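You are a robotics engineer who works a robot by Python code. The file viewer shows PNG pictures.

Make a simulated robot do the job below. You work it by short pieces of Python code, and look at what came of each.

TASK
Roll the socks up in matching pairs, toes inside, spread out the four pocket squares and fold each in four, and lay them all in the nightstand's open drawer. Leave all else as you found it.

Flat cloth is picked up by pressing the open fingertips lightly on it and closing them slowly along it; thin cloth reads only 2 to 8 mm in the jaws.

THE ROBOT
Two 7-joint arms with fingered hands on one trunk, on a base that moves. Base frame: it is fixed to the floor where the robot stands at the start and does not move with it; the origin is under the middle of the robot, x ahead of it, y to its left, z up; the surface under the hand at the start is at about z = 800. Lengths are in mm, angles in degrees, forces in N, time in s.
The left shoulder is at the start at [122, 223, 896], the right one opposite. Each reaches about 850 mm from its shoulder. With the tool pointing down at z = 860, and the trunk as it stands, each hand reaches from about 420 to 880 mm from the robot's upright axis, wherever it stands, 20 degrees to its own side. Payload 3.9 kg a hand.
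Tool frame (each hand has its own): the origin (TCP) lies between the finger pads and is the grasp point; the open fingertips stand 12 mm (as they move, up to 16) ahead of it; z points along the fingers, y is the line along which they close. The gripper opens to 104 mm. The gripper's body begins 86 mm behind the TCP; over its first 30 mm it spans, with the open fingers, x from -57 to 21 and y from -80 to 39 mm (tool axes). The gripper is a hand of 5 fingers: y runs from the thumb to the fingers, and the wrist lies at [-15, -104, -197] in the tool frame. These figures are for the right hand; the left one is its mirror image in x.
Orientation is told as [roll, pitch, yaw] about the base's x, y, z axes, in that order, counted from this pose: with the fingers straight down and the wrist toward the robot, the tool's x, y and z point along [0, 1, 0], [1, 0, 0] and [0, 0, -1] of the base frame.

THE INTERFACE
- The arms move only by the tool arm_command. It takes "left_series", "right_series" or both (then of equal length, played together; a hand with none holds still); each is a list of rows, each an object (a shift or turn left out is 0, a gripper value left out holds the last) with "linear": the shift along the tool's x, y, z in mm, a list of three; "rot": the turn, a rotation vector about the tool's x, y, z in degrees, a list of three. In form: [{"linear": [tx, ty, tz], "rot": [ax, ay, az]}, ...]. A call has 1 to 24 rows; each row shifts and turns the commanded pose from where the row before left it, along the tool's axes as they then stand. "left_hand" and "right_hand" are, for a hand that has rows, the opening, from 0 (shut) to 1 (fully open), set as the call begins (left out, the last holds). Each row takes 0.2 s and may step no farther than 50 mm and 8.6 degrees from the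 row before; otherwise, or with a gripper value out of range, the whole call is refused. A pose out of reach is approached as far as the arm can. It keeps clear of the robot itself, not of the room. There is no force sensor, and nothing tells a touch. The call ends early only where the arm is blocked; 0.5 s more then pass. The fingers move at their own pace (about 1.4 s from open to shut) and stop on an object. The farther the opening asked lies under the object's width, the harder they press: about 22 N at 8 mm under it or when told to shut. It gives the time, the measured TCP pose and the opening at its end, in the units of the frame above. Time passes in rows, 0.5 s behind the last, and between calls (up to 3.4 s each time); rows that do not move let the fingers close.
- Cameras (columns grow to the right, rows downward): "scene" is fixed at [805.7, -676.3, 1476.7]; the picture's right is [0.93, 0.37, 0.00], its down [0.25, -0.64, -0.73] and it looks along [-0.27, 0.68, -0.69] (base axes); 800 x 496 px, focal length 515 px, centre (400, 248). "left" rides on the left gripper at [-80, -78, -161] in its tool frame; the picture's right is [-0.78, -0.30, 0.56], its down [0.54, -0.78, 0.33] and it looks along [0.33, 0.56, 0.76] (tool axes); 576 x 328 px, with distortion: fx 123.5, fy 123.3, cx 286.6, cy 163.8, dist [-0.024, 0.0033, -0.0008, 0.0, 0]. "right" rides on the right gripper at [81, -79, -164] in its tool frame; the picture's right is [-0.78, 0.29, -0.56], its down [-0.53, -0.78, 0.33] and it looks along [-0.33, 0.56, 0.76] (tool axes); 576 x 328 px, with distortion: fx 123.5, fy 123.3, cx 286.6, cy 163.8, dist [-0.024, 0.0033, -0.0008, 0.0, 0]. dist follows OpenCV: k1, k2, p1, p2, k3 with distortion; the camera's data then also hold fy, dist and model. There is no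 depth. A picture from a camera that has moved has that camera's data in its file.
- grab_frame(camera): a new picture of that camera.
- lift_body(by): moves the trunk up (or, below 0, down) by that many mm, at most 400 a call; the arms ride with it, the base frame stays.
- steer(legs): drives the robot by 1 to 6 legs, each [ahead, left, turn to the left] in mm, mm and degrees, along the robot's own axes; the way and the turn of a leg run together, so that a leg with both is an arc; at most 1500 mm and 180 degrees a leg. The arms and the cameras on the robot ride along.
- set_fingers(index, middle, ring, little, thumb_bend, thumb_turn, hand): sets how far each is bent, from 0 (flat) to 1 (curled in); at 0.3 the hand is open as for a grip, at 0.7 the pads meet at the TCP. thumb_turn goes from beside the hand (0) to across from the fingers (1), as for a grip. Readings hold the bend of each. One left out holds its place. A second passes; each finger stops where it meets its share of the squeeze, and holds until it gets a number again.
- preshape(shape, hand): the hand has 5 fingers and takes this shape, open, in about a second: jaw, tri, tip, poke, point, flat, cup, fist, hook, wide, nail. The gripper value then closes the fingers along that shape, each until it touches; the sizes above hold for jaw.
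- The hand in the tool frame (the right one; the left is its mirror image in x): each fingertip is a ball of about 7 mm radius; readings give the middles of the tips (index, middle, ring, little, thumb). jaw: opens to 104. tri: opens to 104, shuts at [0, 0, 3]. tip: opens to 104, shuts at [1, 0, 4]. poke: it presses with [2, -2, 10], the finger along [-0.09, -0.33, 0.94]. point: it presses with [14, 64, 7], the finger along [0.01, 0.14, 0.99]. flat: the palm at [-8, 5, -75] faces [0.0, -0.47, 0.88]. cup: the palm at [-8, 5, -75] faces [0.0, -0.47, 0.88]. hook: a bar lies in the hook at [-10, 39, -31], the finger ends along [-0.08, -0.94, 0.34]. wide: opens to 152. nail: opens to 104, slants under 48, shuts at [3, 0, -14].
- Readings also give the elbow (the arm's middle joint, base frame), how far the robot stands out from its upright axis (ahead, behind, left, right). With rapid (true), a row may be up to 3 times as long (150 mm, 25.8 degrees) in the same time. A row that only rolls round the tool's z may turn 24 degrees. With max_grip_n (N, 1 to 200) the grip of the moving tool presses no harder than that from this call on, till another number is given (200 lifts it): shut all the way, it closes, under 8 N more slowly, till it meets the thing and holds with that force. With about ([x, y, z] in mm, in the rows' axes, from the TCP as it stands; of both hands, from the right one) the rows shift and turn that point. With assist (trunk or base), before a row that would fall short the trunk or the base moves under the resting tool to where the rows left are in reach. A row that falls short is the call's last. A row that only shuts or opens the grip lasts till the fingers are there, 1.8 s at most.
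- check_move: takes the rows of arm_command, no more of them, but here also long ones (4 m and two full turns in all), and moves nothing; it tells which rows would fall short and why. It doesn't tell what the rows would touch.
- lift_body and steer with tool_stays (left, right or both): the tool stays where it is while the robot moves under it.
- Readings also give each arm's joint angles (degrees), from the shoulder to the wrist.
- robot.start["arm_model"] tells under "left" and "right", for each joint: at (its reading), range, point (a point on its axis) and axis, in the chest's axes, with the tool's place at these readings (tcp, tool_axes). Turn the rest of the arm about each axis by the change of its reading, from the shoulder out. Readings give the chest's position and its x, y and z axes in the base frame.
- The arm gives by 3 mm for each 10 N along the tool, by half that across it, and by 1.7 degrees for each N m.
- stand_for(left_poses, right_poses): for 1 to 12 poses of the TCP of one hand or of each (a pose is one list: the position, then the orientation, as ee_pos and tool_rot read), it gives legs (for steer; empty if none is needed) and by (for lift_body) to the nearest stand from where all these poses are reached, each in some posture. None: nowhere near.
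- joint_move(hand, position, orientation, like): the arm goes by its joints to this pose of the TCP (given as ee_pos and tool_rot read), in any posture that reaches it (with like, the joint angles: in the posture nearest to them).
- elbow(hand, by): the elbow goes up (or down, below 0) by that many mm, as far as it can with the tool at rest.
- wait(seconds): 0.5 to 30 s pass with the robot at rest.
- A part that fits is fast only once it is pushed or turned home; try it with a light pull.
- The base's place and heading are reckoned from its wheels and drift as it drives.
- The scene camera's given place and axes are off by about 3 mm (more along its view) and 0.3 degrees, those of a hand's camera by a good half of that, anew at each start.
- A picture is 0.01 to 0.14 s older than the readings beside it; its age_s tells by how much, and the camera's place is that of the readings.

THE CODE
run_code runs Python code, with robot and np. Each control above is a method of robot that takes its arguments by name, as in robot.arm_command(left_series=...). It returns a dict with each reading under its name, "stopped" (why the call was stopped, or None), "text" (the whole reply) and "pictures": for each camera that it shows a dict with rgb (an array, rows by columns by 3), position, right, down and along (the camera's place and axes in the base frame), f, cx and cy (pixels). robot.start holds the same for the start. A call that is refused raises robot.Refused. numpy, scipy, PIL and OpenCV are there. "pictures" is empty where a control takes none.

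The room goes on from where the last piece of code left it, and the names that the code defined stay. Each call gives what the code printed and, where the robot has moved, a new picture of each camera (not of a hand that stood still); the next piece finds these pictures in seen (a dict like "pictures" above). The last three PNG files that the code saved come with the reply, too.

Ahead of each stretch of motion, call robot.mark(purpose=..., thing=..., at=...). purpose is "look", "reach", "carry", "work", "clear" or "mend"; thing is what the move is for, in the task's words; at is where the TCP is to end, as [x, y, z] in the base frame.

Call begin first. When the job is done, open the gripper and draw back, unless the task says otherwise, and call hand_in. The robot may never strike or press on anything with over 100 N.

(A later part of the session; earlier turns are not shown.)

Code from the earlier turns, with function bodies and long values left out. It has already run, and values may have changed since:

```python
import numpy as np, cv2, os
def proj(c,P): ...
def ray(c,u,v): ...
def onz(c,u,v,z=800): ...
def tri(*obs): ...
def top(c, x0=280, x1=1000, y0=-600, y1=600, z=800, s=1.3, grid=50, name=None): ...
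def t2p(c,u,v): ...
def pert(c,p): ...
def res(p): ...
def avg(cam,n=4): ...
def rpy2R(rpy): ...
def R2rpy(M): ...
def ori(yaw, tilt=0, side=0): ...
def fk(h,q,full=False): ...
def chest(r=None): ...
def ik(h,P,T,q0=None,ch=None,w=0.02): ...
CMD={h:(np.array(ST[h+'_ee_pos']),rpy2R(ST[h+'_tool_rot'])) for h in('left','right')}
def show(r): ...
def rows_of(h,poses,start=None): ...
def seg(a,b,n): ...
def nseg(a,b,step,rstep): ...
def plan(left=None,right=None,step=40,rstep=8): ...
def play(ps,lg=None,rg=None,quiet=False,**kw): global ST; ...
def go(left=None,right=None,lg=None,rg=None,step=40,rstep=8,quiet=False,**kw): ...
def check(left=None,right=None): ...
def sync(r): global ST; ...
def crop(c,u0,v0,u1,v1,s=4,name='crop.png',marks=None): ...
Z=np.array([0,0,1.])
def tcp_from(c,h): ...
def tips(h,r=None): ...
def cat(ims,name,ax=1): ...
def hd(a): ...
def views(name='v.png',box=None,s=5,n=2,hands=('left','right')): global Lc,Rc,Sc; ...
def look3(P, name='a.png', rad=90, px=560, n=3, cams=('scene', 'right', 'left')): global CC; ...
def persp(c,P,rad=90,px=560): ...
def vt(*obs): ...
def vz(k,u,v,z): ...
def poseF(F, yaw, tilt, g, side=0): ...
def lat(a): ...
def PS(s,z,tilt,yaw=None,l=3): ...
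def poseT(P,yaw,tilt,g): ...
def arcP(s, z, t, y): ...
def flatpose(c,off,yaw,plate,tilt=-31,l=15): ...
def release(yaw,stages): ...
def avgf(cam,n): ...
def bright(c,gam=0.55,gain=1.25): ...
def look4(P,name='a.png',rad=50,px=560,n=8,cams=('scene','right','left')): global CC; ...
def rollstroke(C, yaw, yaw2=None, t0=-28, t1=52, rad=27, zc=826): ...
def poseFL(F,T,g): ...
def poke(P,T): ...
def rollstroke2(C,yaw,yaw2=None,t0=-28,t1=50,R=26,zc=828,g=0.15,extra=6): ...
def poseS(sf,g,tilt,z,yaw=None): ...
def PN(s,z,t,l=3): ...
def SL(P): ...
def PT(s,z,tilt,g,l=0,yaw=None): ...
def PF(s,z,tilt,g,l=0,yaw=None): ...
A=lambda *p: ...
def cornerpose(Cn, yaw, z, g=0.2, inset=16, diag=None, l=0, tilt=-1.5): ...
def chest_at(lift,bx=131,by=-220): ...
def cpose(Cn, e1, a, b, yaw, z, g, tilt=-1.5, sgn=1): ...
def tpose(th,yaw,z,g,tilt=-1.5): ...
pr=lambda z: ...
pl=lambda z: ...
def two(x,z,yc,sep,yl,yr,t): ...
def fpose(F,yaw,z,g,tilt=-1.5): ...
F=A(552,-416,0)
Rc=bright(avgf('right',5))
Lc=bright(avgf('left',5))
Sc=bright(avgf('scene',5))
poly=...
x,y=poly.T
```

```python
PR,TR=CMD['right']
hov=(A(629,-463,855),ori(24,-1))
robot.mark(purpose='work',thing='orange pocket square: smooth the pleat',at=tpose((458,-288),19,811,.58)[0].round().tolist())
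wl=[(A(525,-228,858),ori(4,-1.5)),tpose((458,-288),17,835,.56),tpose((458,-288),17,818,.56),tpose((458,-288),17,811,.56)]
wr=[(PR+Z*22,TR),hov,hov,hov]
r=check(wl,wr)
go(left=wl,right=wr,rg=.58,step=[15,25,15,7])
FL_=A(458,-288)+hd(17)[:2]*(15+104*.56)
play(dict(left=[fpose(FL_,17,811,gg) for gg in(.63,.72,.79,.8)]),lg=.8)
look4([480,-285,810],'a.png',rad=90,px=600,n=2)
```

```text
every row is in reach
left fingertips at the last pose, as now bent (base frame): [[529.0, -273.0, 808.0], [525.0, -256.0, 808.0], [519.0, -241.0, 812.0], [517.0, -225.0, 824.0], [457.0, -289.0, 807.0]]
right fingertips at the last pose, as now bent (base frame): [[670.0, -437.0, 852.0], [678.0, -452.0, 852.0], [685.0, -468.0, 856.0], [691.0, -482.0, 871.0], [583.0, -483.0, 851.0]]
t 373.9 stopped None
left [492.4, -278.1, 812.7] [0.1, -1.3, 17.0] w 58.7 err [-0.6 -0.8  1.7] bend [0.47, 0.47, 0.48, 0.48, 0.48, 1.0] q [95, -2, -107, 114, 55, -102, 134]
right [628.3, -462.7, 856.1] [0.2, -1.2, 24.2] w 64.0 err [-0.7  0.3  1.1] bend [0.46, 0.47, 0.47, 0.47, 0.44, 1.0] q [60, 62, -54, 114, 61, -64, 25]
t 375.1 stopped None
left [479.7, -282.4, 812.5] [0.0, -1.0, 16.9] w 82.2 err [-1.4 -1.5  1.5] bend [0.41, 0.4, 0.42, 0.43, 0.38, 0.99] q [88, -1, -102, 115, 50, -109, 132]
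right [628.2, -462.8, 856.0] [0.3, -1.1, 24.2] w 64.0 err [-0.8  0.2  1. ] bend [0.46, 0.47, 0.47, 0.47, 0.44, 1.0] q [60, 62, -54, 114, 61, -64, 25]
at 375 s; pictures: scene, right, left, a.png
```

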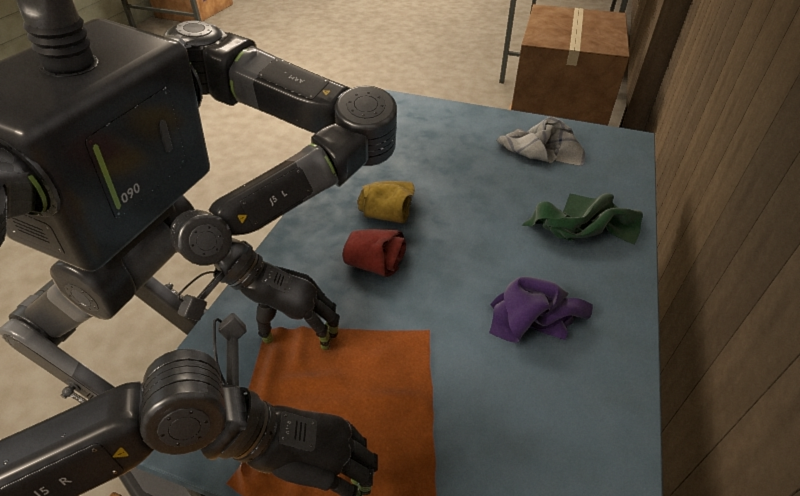

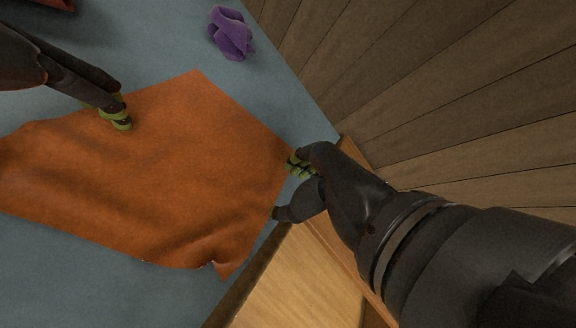

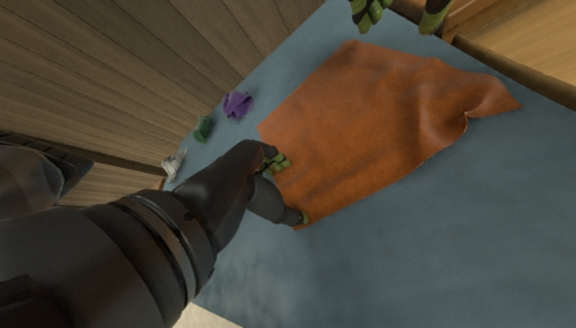

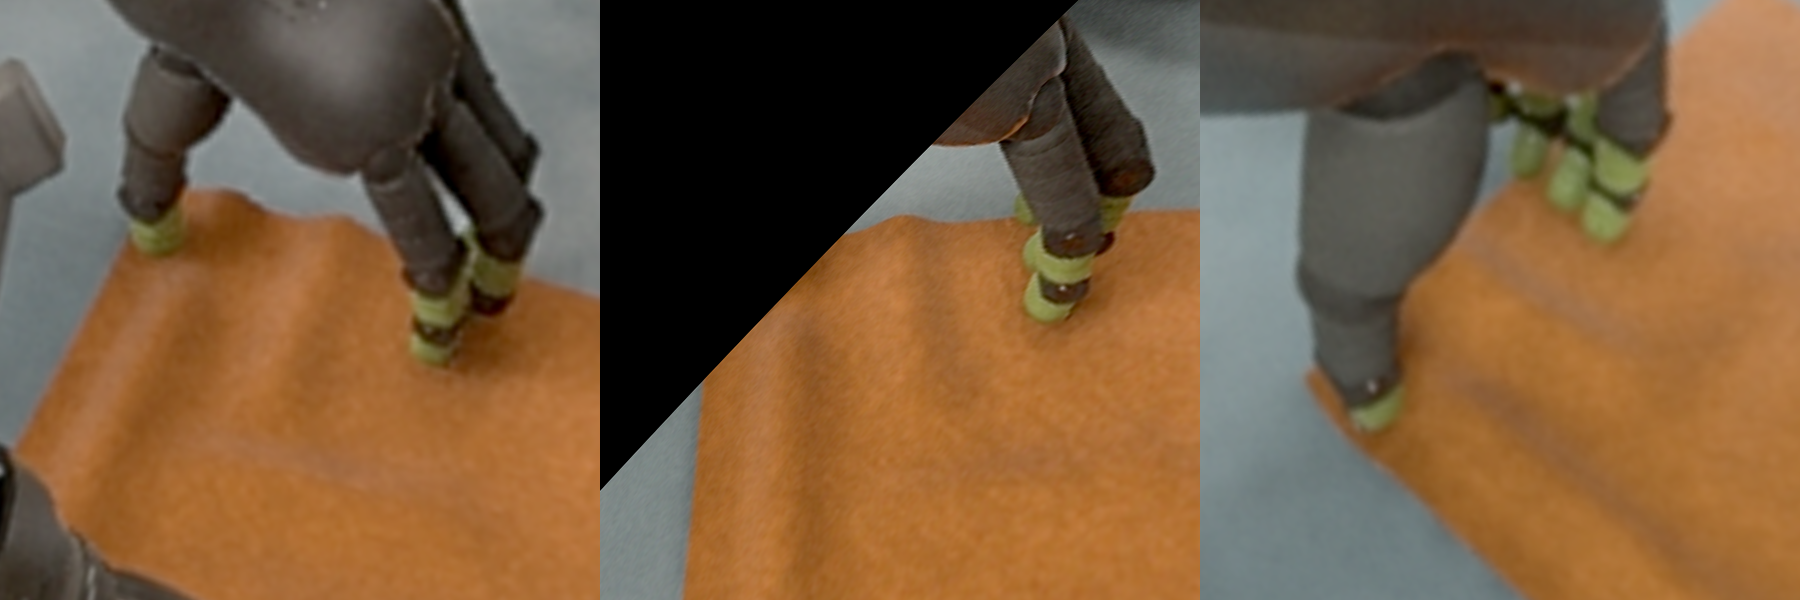

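```python
PL,TL=CMD['left']
robot.mark(purpose='reach',thing='orange pocket square: middle of the side edges',at=[545,-254,811])
go(left=[(PL+Z*14,TL)],step=7,quiet=True)
go(left=[(A(520,-266,848),ori(15,-1)),(A(545,-254,850),ori(14,-1))],lg=.58,step=30)
Rc=bright(avgf('right',4));Lc=bright(avgf('left',4));Sc=bright(avgf('scene',4))
cat([top(Lc,400,780,-540,-160,z=804,s=1.65,grid=50),top(Rc,400,780,-540,-160,z=804,s=1.65,grid=50),top(Sc,400,780,-540,-160,z=804,s=1.65,grid=50)],'t.png')
look4([505,-475,805],'a.png',rad=60,px=600,n=3)
```

```text
t 377.2 stopped None
left [544.6, -254.4, 849.9] [0.0, -0.9, 13.9] w 59.1 err [-0.4 -0.4 -0.1] bend [0.47, 0.47, 0.47, 0.47, 0.49, 1.0] q [98, 7, -102, 113, 55, -98, 121]
right [628.8, -462.6, 855.5] [0.3, -1.1, 24.2] w 64.0 err [-0.2  0.4  0.5] bend [0.46, 0.47, 0.47, 0.47, 0.44, 1.0] q [60, 62, -54, 114, 61, -64, 25]
at 377 s; pictures: scene, left, t.png, a.png
```

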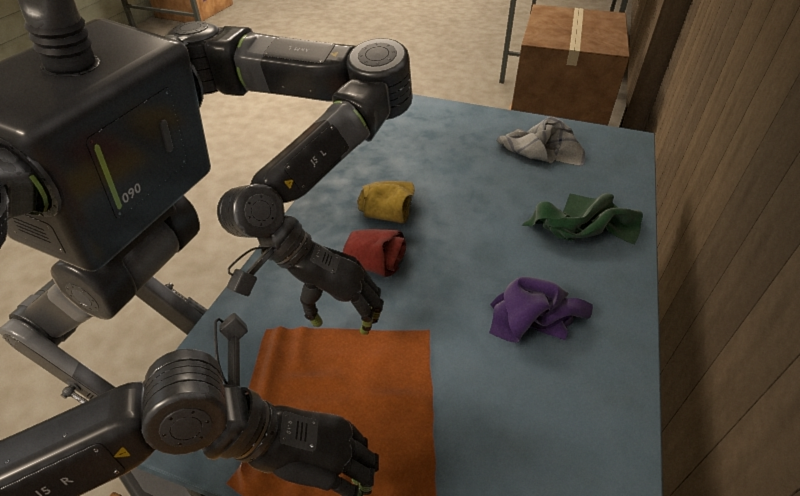

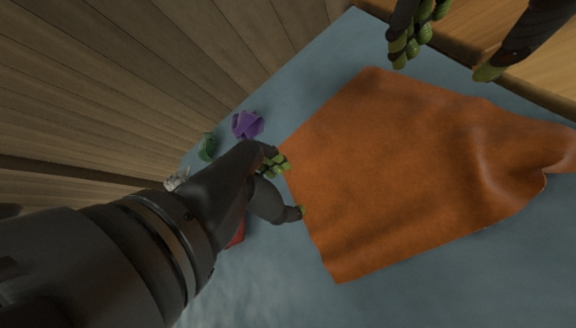

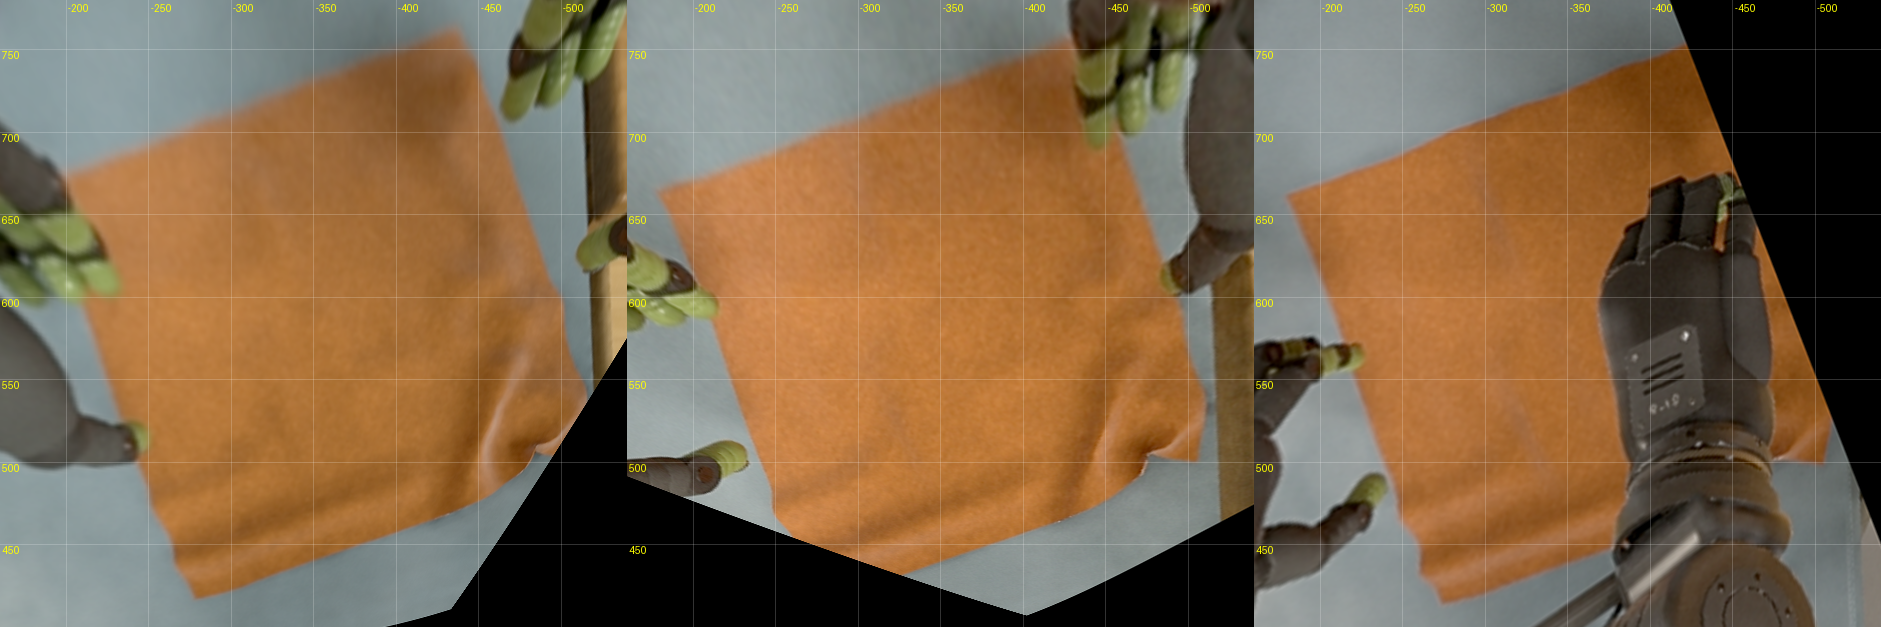

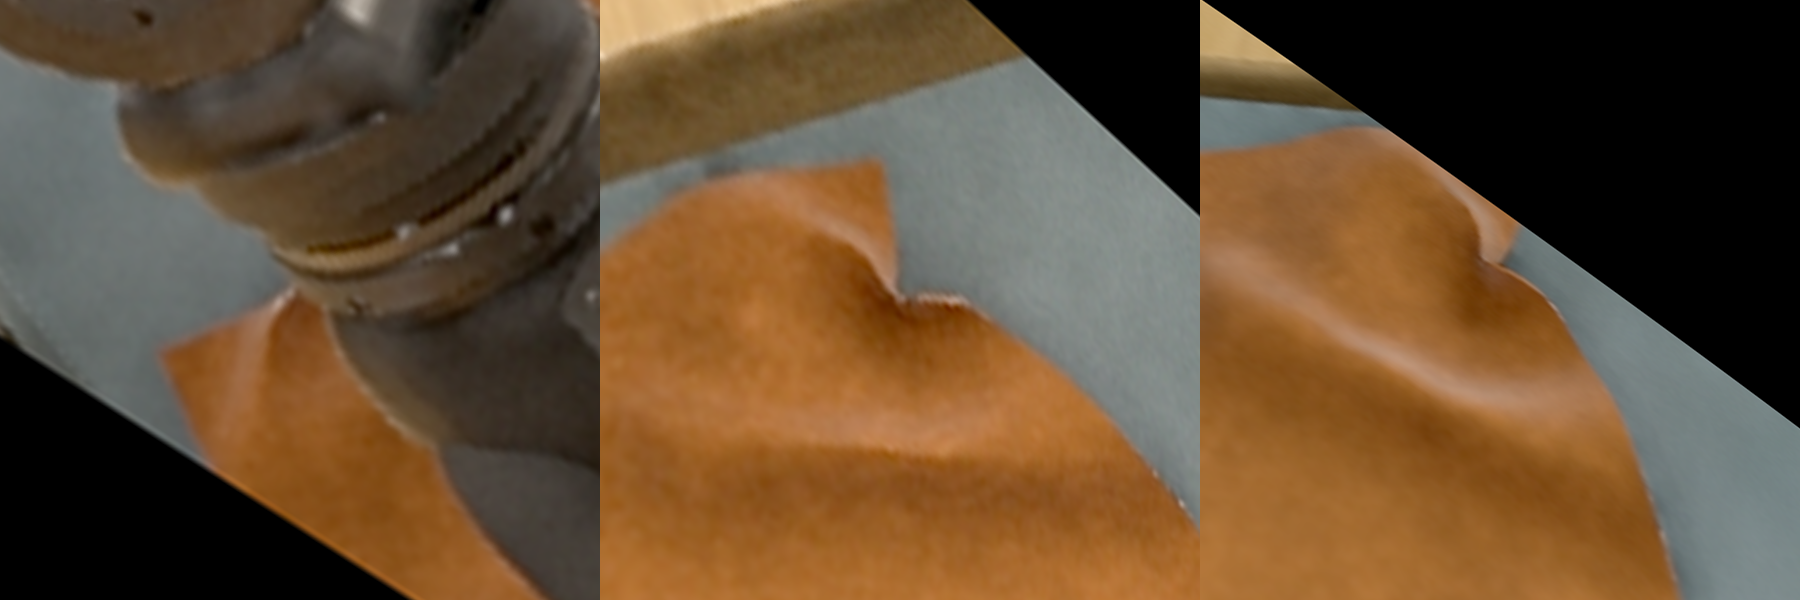

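```python
th=A(509,-493);yy=106
robot.mark(purpose='work',thing='orange pocket square: smooth the corner',at=tpose(th,yy,811,.56)[0].round().tolist())
wr=[(A(560,-470,858),ori(70,-1)),tpose(th,yy,842,.56),tpose(th,yy,819,.56),tpose(th,yy,811,.56)]
r=check(None,wr)
go(right=wr,rg=.56,step=[30,30,14,7])
P0,T0=CMD['right']
play(dict(right=[(P0+hd(yy)*s,T0) for s in(1,2,3,3,3)]),rg=.82)
look4([505,-465,805],'a.png',rad=75,px=600,n=3)
```

```text
every row is in reach
right fingertips at the last pose, as now bent (base frame): [[483.0, -423.0, 807.0], [499.0, -418.0, 808.0], [514.0, -413.0, 812.0], [530.0, -408.0, 824.0], [509.0, -493.0, 806.0]]
t 380.5 stopped None
left [544.0, -254.5, 850.2] [-0.1, -1.1, 13.9] w 59.4 err [-1.  -0.5  0.2] bend [0.47, 0.47, 0.47, 0.47, 0.48, 1.0] q [98, 7, -102, 113, 54, -98, 121]
right [499.1, -457.1, 813.4] [-0.2, -1.7, 105.8] w 58.1 err [0.2 0.7 2.4] bend [0.48, 0.47, 0.48, 0.47, 0.48, 1.0] q [54, 65, -55, 109, 109, -77, -71]
t 382.2 stopped None
left [544.4, -254.3, 849.8] [0.0, -1.0, 14.0] w 59.4 err [-0.6 -0.3 -0.2] bend [0.47, 0.47, 0.47, 0.47, 0.48, 1.0] q [98, 7, -102, 113, 55, -98, 121]
right [498.5, -454.1, 812.4] [-0.2, -1.5, 105.9] w 86.1 err [0.4 0.8 1.4] bend [0.37, 0.38, 0.37, 0.37, 0.37, 0.98] q [54, 64, -55, 109, 109, -77, -70]
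at 382 s; pictures: scene, right, a.png
```

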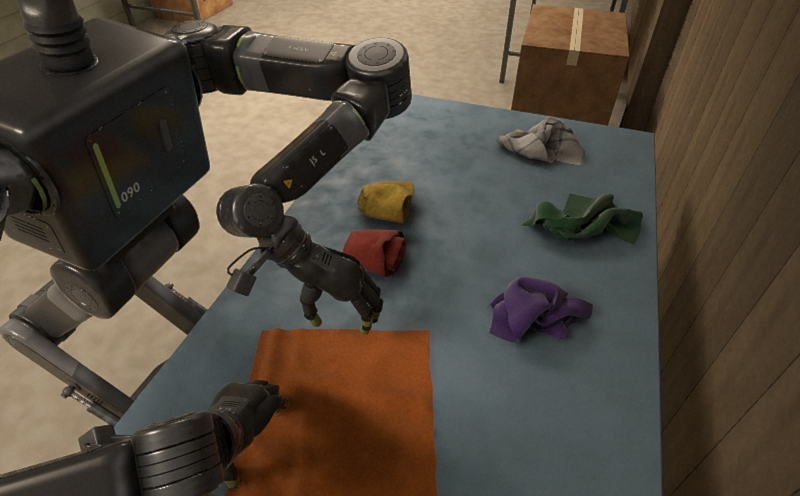

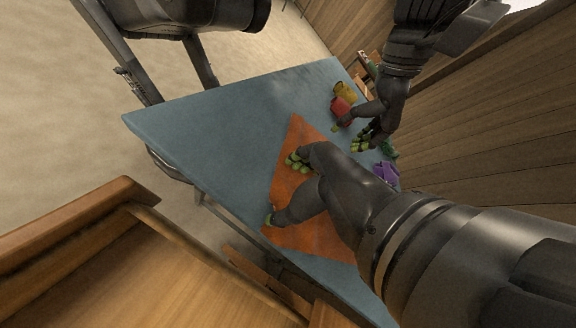

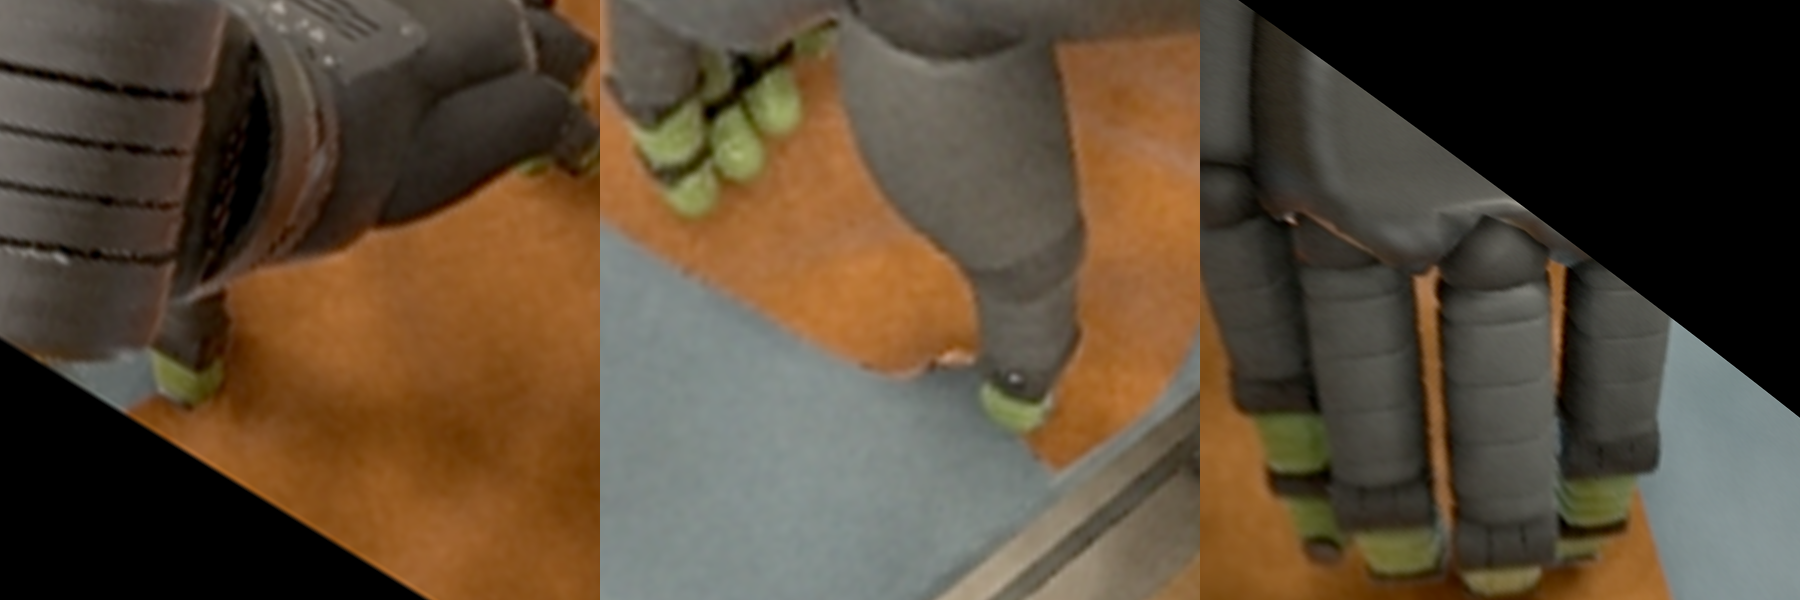

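```python
PR,TR=CMD['right']
robot.mark(purpose='reach',thing='orange pocket square: middle of the side edges',at=[622,-466,811])
go(right=[(PR+Z*14,TR),(PR+Z*35,TR)],step=[7,21],quiet=True)
go(right=[(A(560,-462,855),ori(68,-1)),(A(622,-466,850),ori(25,-1))],rg=.58,step=35)
Rc=bright(avgf('right',4));Lc=bright(avgf('left',4));Sc=bright(avgf('scene',4))
cat([top(Lc,400,780,-540,-160,z=804,s=1.65,grid=50),top(Rc,400,780,-540,-160,z=804,s=1.65,grid=50),top(Sc,400,780,-540,-160,z=804,s=1.65,grid=50)],'t.png')
look4([505,-475,805],'a.png',rad=60,px=600,n=3)
```

```text
t 386.2 stopped None
left [544.2, -254.7, 849.9] [0.0, -1.0, 13.9] w 59.4 err [-0.8 -0.7 -0.1] bend [0.47, 0.47, 0.47, 0.47, 0.48, 1.0] q [98, 7, -102, 114, 55, -98, 121]
right [622.6, -465.5, 850.6] [0.0, -0.9, 24.9] w 60.1 err [0.6 0.5 0.6] bend [0.47, 0.47, 0.47, 0.47, 0.47, 1.0] q [60, 63, -56, 115, 62, -62, 24]
at 386 s; pictures: scene, right, t.png, a.png
```

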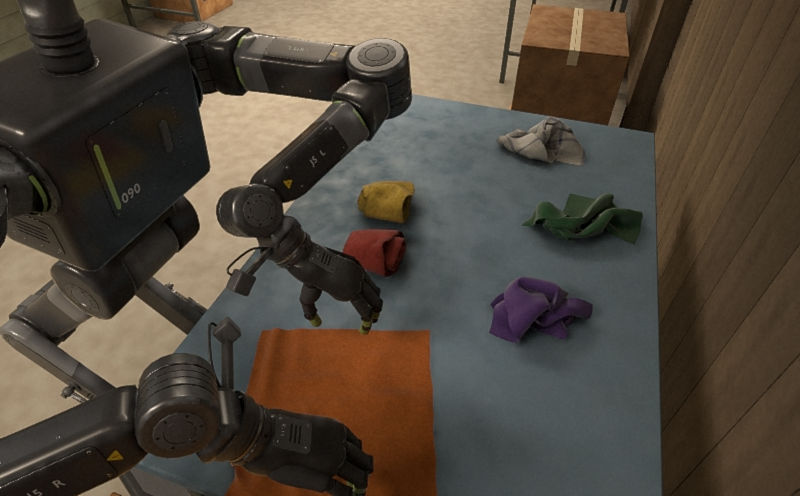

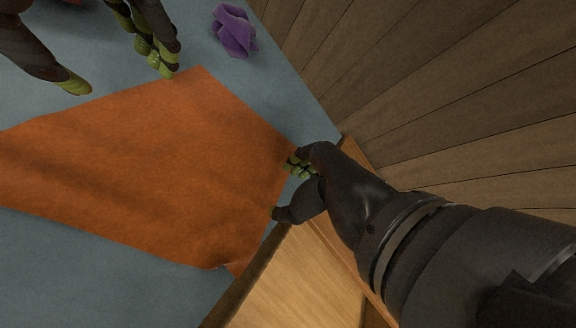

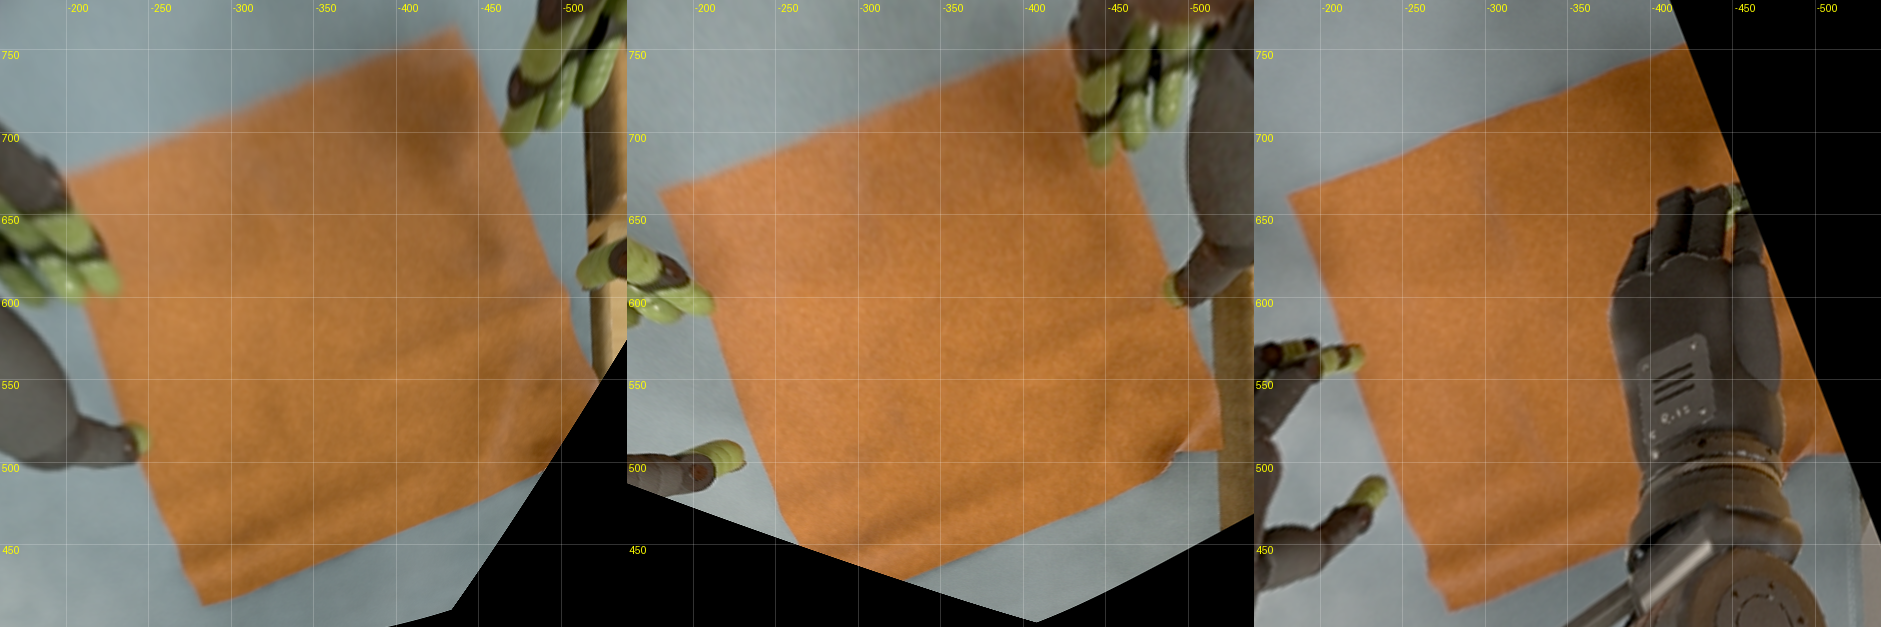

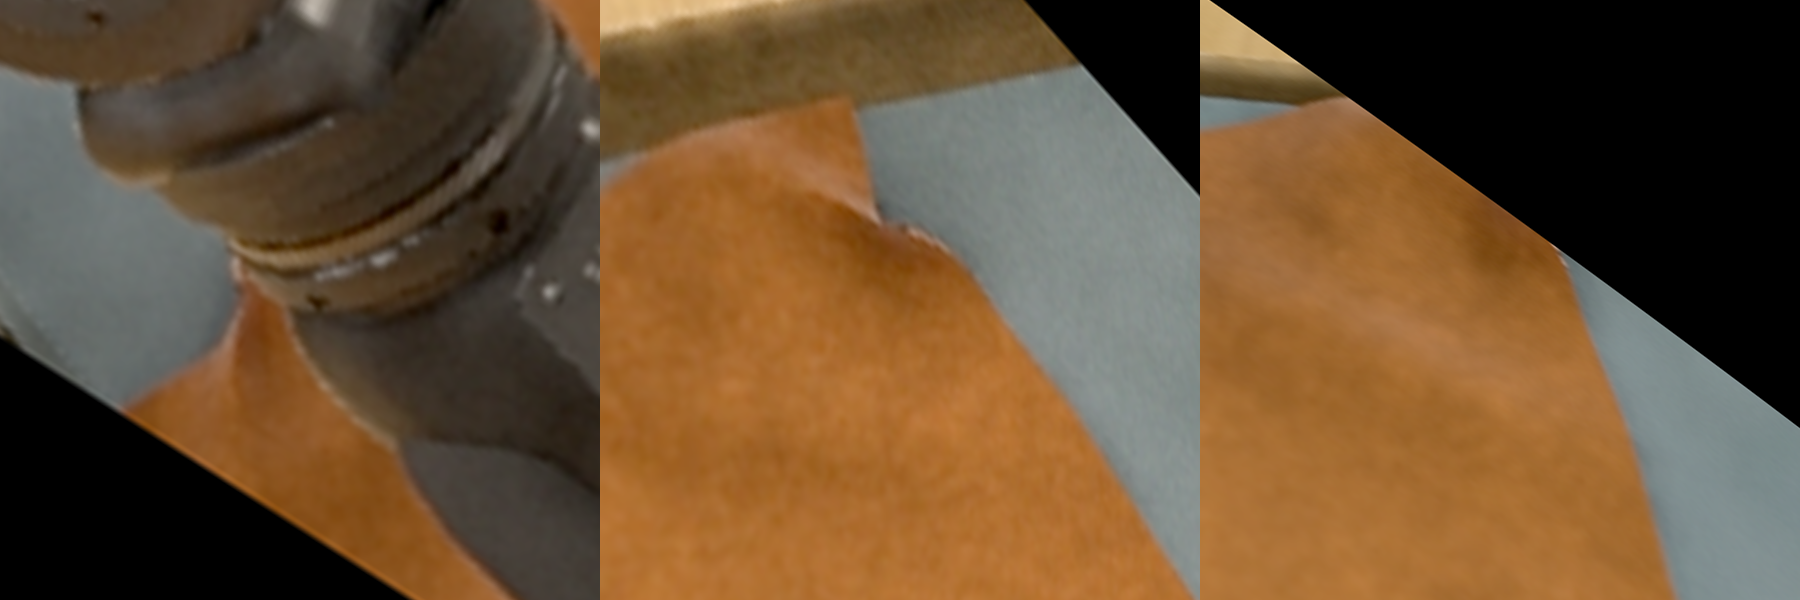

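```python
ML=A(543,-253);MR=A(624,-462)
pl=lambda z:(A(*ML,z),ori(17,-1));pr=lambda z:(A(*MR,z),ori(25,-1))
go(left=[pl(820),pl(811.3)],right=[pr(820),pr(811.3)],step=[16,5])
robot.mark(purpose='work',thing='orange pocket square: fold in half',at=[624,-462,940])
play(dict(left=[pl(811.5)]*7,right=[pr(811.5)]*7),lg=0,rg=0,max_grip_n=7)
go(left=[pl(820),pl(850)],right=[pr(820),pr(850)],step=[4,8])
look4([585,-355,825],'a.png',rad=190,px=640,n=2)
```

```text
t 387.4 stopped None
left [542.3, -253.6, 812.4] [0.0, -0.9, 17.1] w 59.4 err [-0.7 -0.6  1.1] bend [0.47, 0.47, 0.47, 0.47, 0.48, 1.0] q [94, 6, -105, 111, 51, -98, 125]
right [623.8, -461.4, 812.7] [0.1, -0.9, 25.0] w 60.1 err [-0.2  0.6  1.4] bend [0.47, 0.47, 0.47, 0.47, 0.47, 1.0] q [56, 62, -57, 113, 57, -58, 25]
t 390.0 stopped None
left [541.6, -254.2, 813.2] [0.0, -0.8, 17.0] w 0.0 err [-1.4 -1.2  1.7] bend [0.71, 0.71, 0.72, 0.72, 0.7, 1.0] q [94, 6, -105, 111, 51, -98, 125]
right [623.5, -461.4, 813.9] [0.1, -0.9, 25.0] w 0.0 err [-0.5  0.6  2.4] bend [0.7, 0.71, 0.72, 0.72, 0.7, 1.0] q [56, 62, -57, 113, 57, -58, 25]
t 392.1 stopped None
left [542.3, -253.2, 849.6] [0.1, -1.0, 17.1] w 0.0 err [-0.7 -0.2 -0.4] bend [0.7, 0.71, 0.72, 0.72, 0.7, 1.0] q [98, 6, -102, 113, 56, -100, 124]
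right [623.8, -462.1, 850.4] [0.0, -0.9, 25.0] w 0.0 err [-0.2 -0.1  0.4] bend [0.7, 0.71, 0.72, 0.72, 0.7, 1.0] q [61, 63, -57, 115, 61, -62, 25]
at 393 s; pictures: scene, right, left, a.png
```

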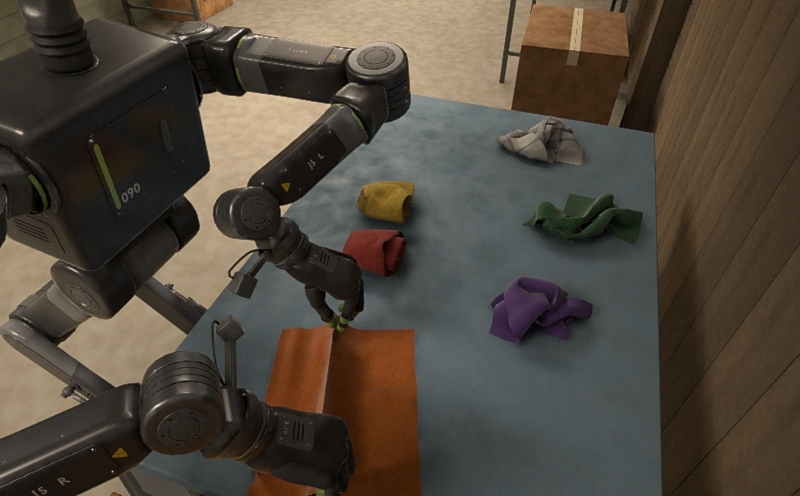

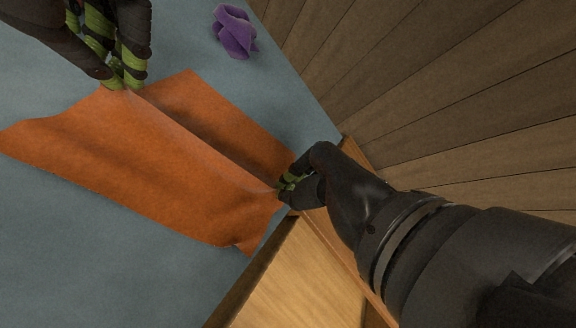

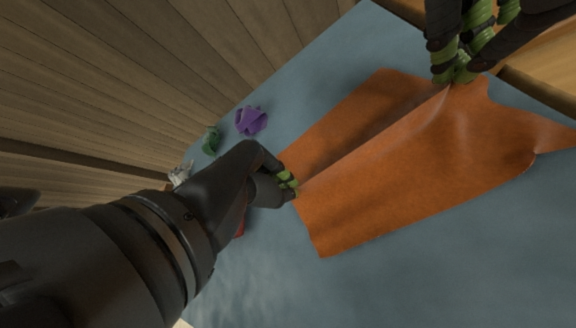

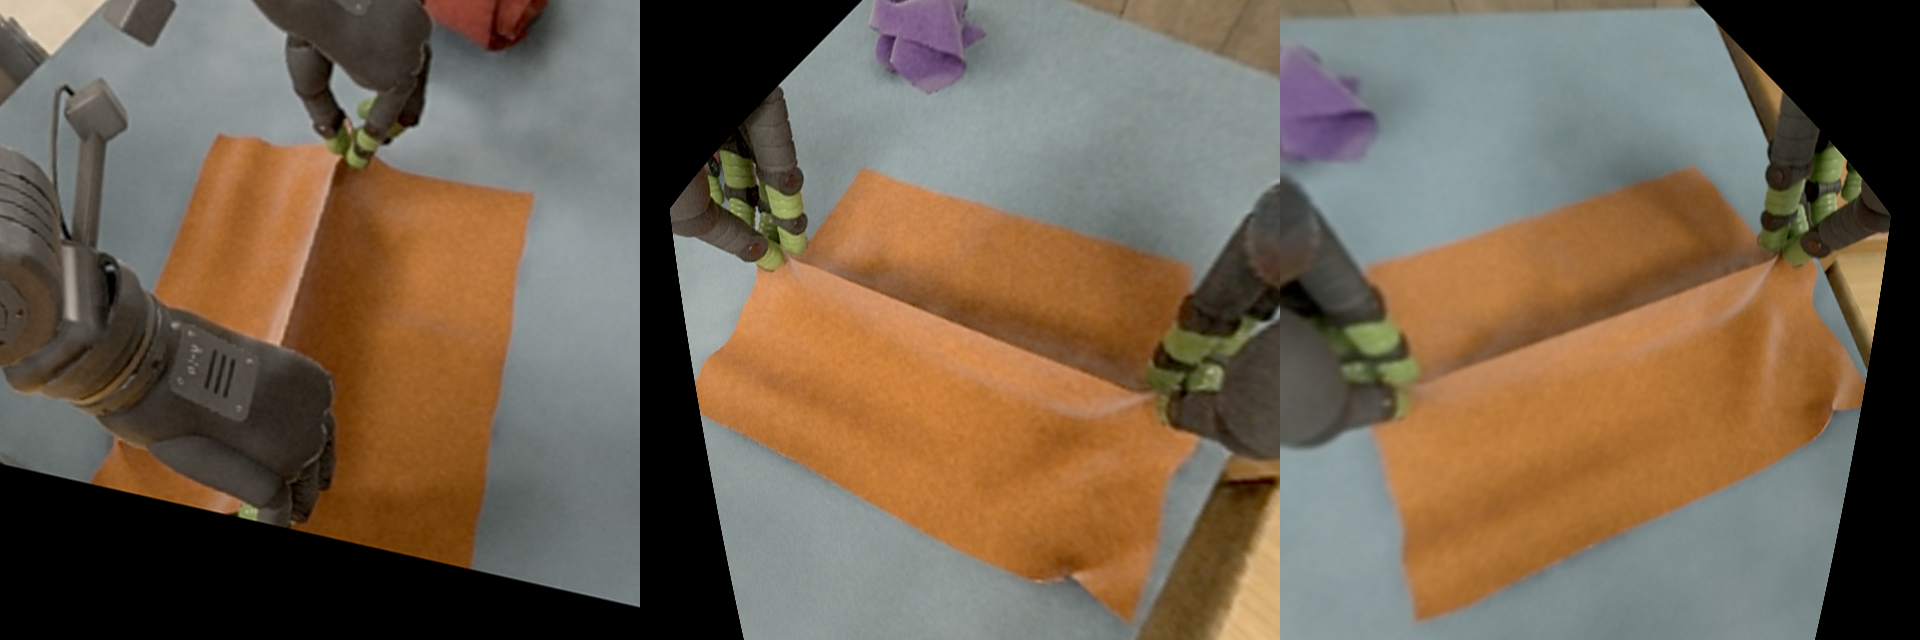

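```python
def pair(C,z,u,sep,t=-1,sp=4):
    C=np.array([C[0],C[1],z],float)
    return (C+lat(u)*sep/2,ori(u-sp,t)),(C-lat(u)*sep/2,ori(u+sp,t))
W=[pair((595,-352),900,16,224),pair((630,-340),962,2,224,-6)]
wl=[w[0] for w in W];wr=[w[1] for w in W]
r=check(wl,wr)
go(left=wl,right=wr,step=18)
look4([630,-340,880],'a.png',rad=190,px=640,n=2)
```

```text
every row is in reach
left fingertips at the last pose, as now bent (base frame): [[630.0, -235.0, 958.0], [627.0, -218.0, 957.0], [625.0, -202.0, 962.0], [628.0, -186.0, 974.0], [616.0, -228.0, 957.0]]
right fingertips at the last pose, as now bent (base frame): [[635.0, -445.0, 959.0], [637.0, -461.0, 959.0], [636.0, -478.0, 962.0], [639.0, -494.0, 974.0], [623.0, -454.0, 957.0]]
t 395.8 stopped None
left [626.0, -228.8, 961.8] [0.0, -6.0, -2.0] w 0.0 err [-0.1 -0.7 -0.2] bend [0.7, 0.71, 0.72, 0.72, 0.7, 1.0] q [109, 19, -95, 110, 58, -85, 92]
right [633.9, -451.2, 962.6] [0.2, -5.6, 6.0] w 0.0 err [-0.   0.7  0.6] bend [0.7, 0.71, 0.72, 0.72, 0.7, 1.0] q [73, 57, -52, 121, 56, -84, 48]
at 397 s; pictures: scene, right, left, a.png
```

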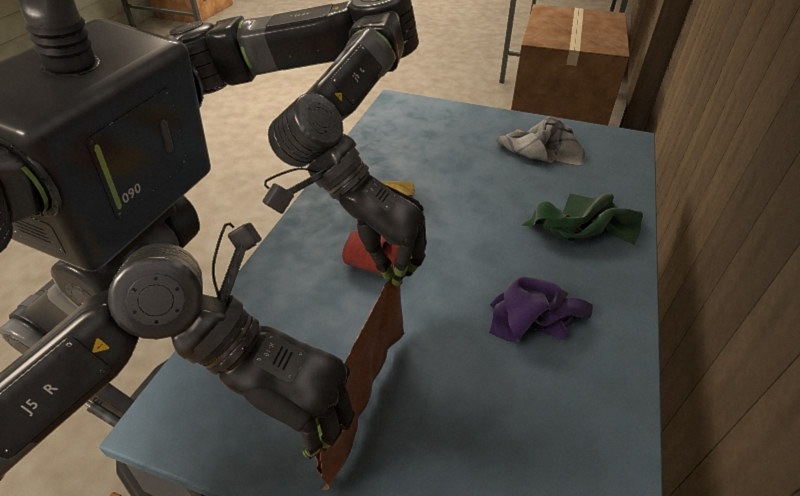

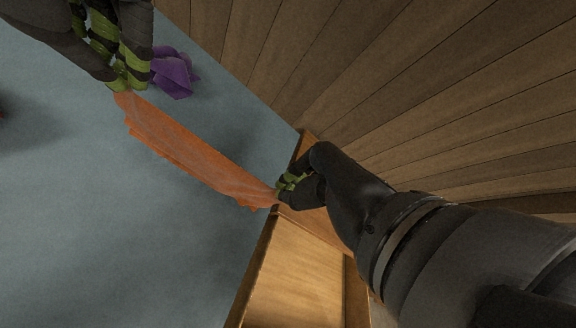

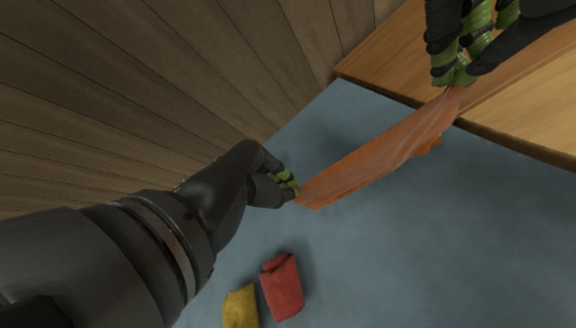

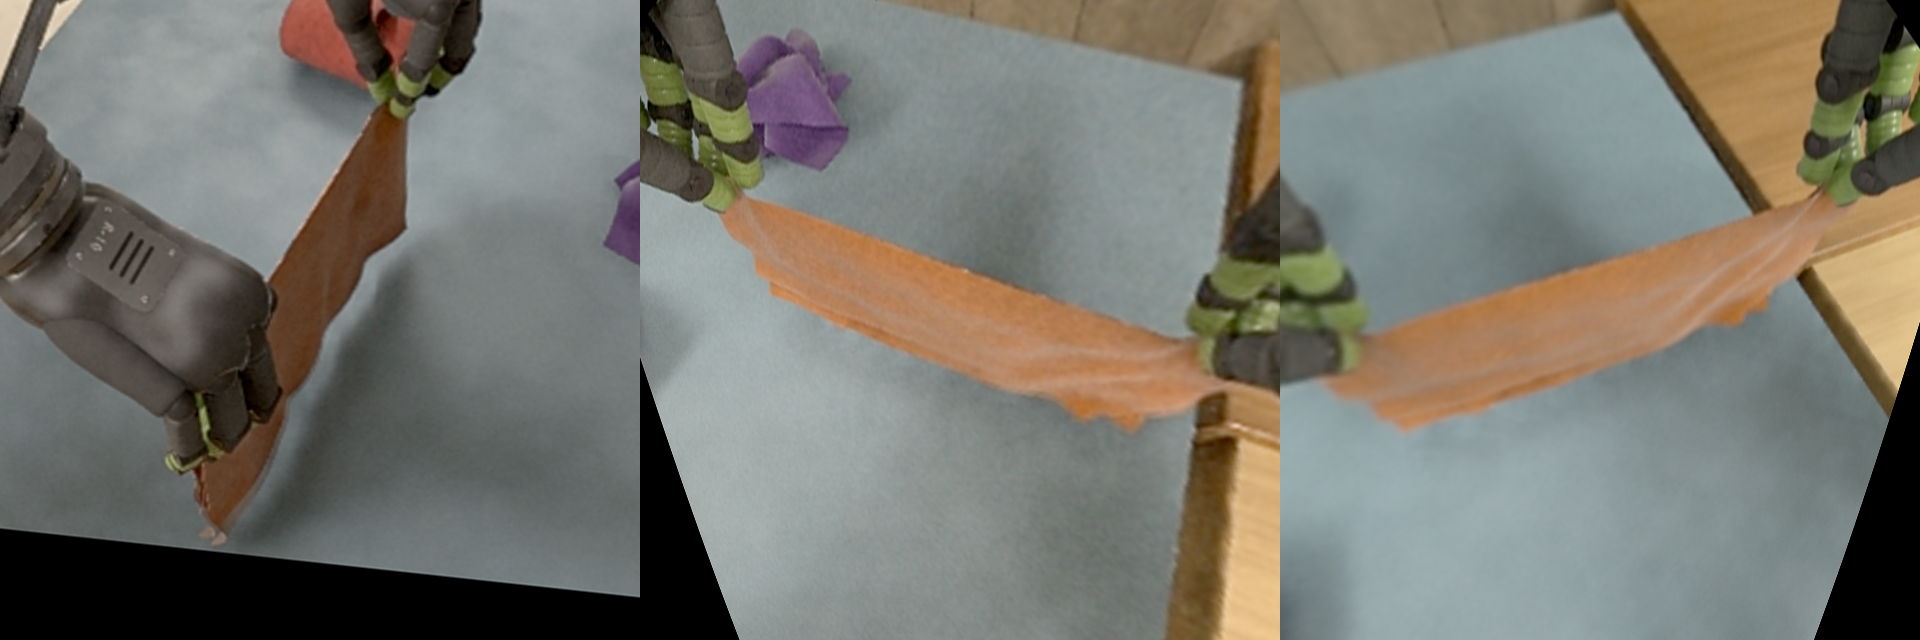

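```python
W=[pair((618,-340),942,1,224,-9),pair((575,-340),897,0,224,-15),pair((532,-340),852,0,224,-22),pair((500,-340),826,0,224,-28)]
wl=[w[0] for w in W];wr=[w[1] for w in W]
robot.mark(purpose='work',thing='orange pocket square: lay the half fold down',at=wr[-1][0].tolist())
r=check(wl,wr)
if 'every row' in r['text']:
    go(left=wl,right=wr,step=20)
    look4([560,-340,810],'a.png',rad=180,px=640,n=2)
```

```text
right hand would fall short: row 3, 4 (row 3: joint 4 at its end (1 is at the shoulder); short by 29.0 mm and 3.0 degrees; the last pose is in reach with the trunk moved by 50.0 mm; with assist the robot looks for a place from which the rows are in reach)
left fingertips at the last pose, as now bent (base frame): [[504.0, -235.0, 824.0], [503.0, -218.0, 822.0], [500.0, -201.0, 825.0], [499.0, -185.0, 837.0], [493.0, -227.0, 817.0]]
right fingertips at the last pose, as now bent (base frame): [[503.0, -445.0, 824.0], [504.0, -461.0, 824.0], [502.0, -478.0, 827.0], [499.0, -494.0, 838.0], [492.0, -453.0, 818.0]]
at 397 s; pictures: scene
```

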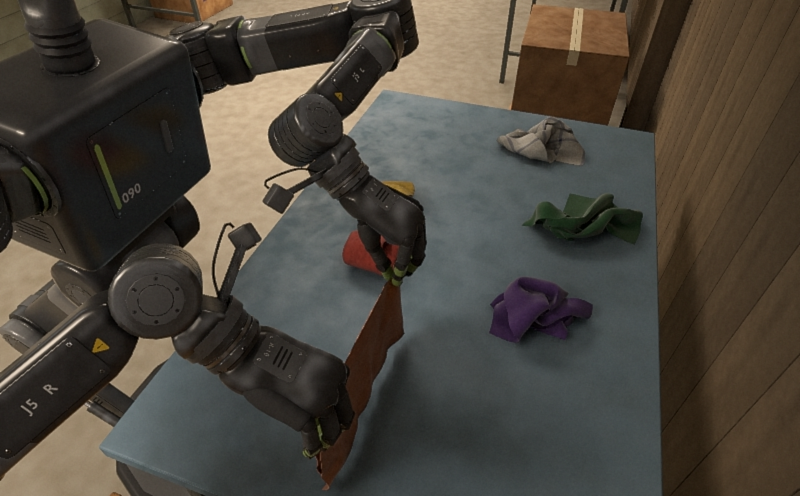

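```python
W=[pair((712,-340),962,0,224,-6),pair((690,-340),936,0,224,-9),pair((648,-340),894,0,224,-14),pair((604,-340),851,0,224,-20),pair((572,-340),826,0,224,-25)]
wl=[w[0] for w in W];wr=[w[1] for w in W]
robot.mark(purpose='work',thing='orange pocket square: lay the half fold down',at=wr[-1][0].tolist())
r=check(wl,wr)
if 'every row' in r['text']:
    go(left=wl,right=wr,step=20)
    look4([630,-340,810],'a.png',rad=180,px=640,n=2)
```

```text
every row is in reach
left fingertips at the last pose, as now bent (base frame): [[576.0, -235.0, 824.0], [575.0, -218.0, 822.0], [573.0, -201.0, 825.0], [571.0, -185.0, 837.0], [564.0, -227.0, 818.0]]
right fingertips at the last pose, as now bent (base frame): [[575.0, -445.0, 824.0], [576.0, -461.0, 824.0], [574.0, -478.0, 826.0], [571.0, -494.0, 838.0], [564.0, -453.0, 818.0]]
t 400.8 stopped None
left [571.6, -228.2, 825.8] [-0.1, -25.0, -4.0] w 0.0 err [-0.4 -0.2 -0.2] bend [0.7, 0.71, 0.72, 0.72, 0.7, 1.0] q [92, 15, -115, 124, 14, -97, 116]
right [571.6, -450.7, 827.0] [0.5, -24.9, 3.7] w 0.0 err [-0.4  1.3  1. ] bend [0.7, 0.71, 0.72, 0.72, 0.7, 1.0] q [39, 69, -61, 138, -2, -63, 79]
at 401 s; pictures: scene, right, left, a.png
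```

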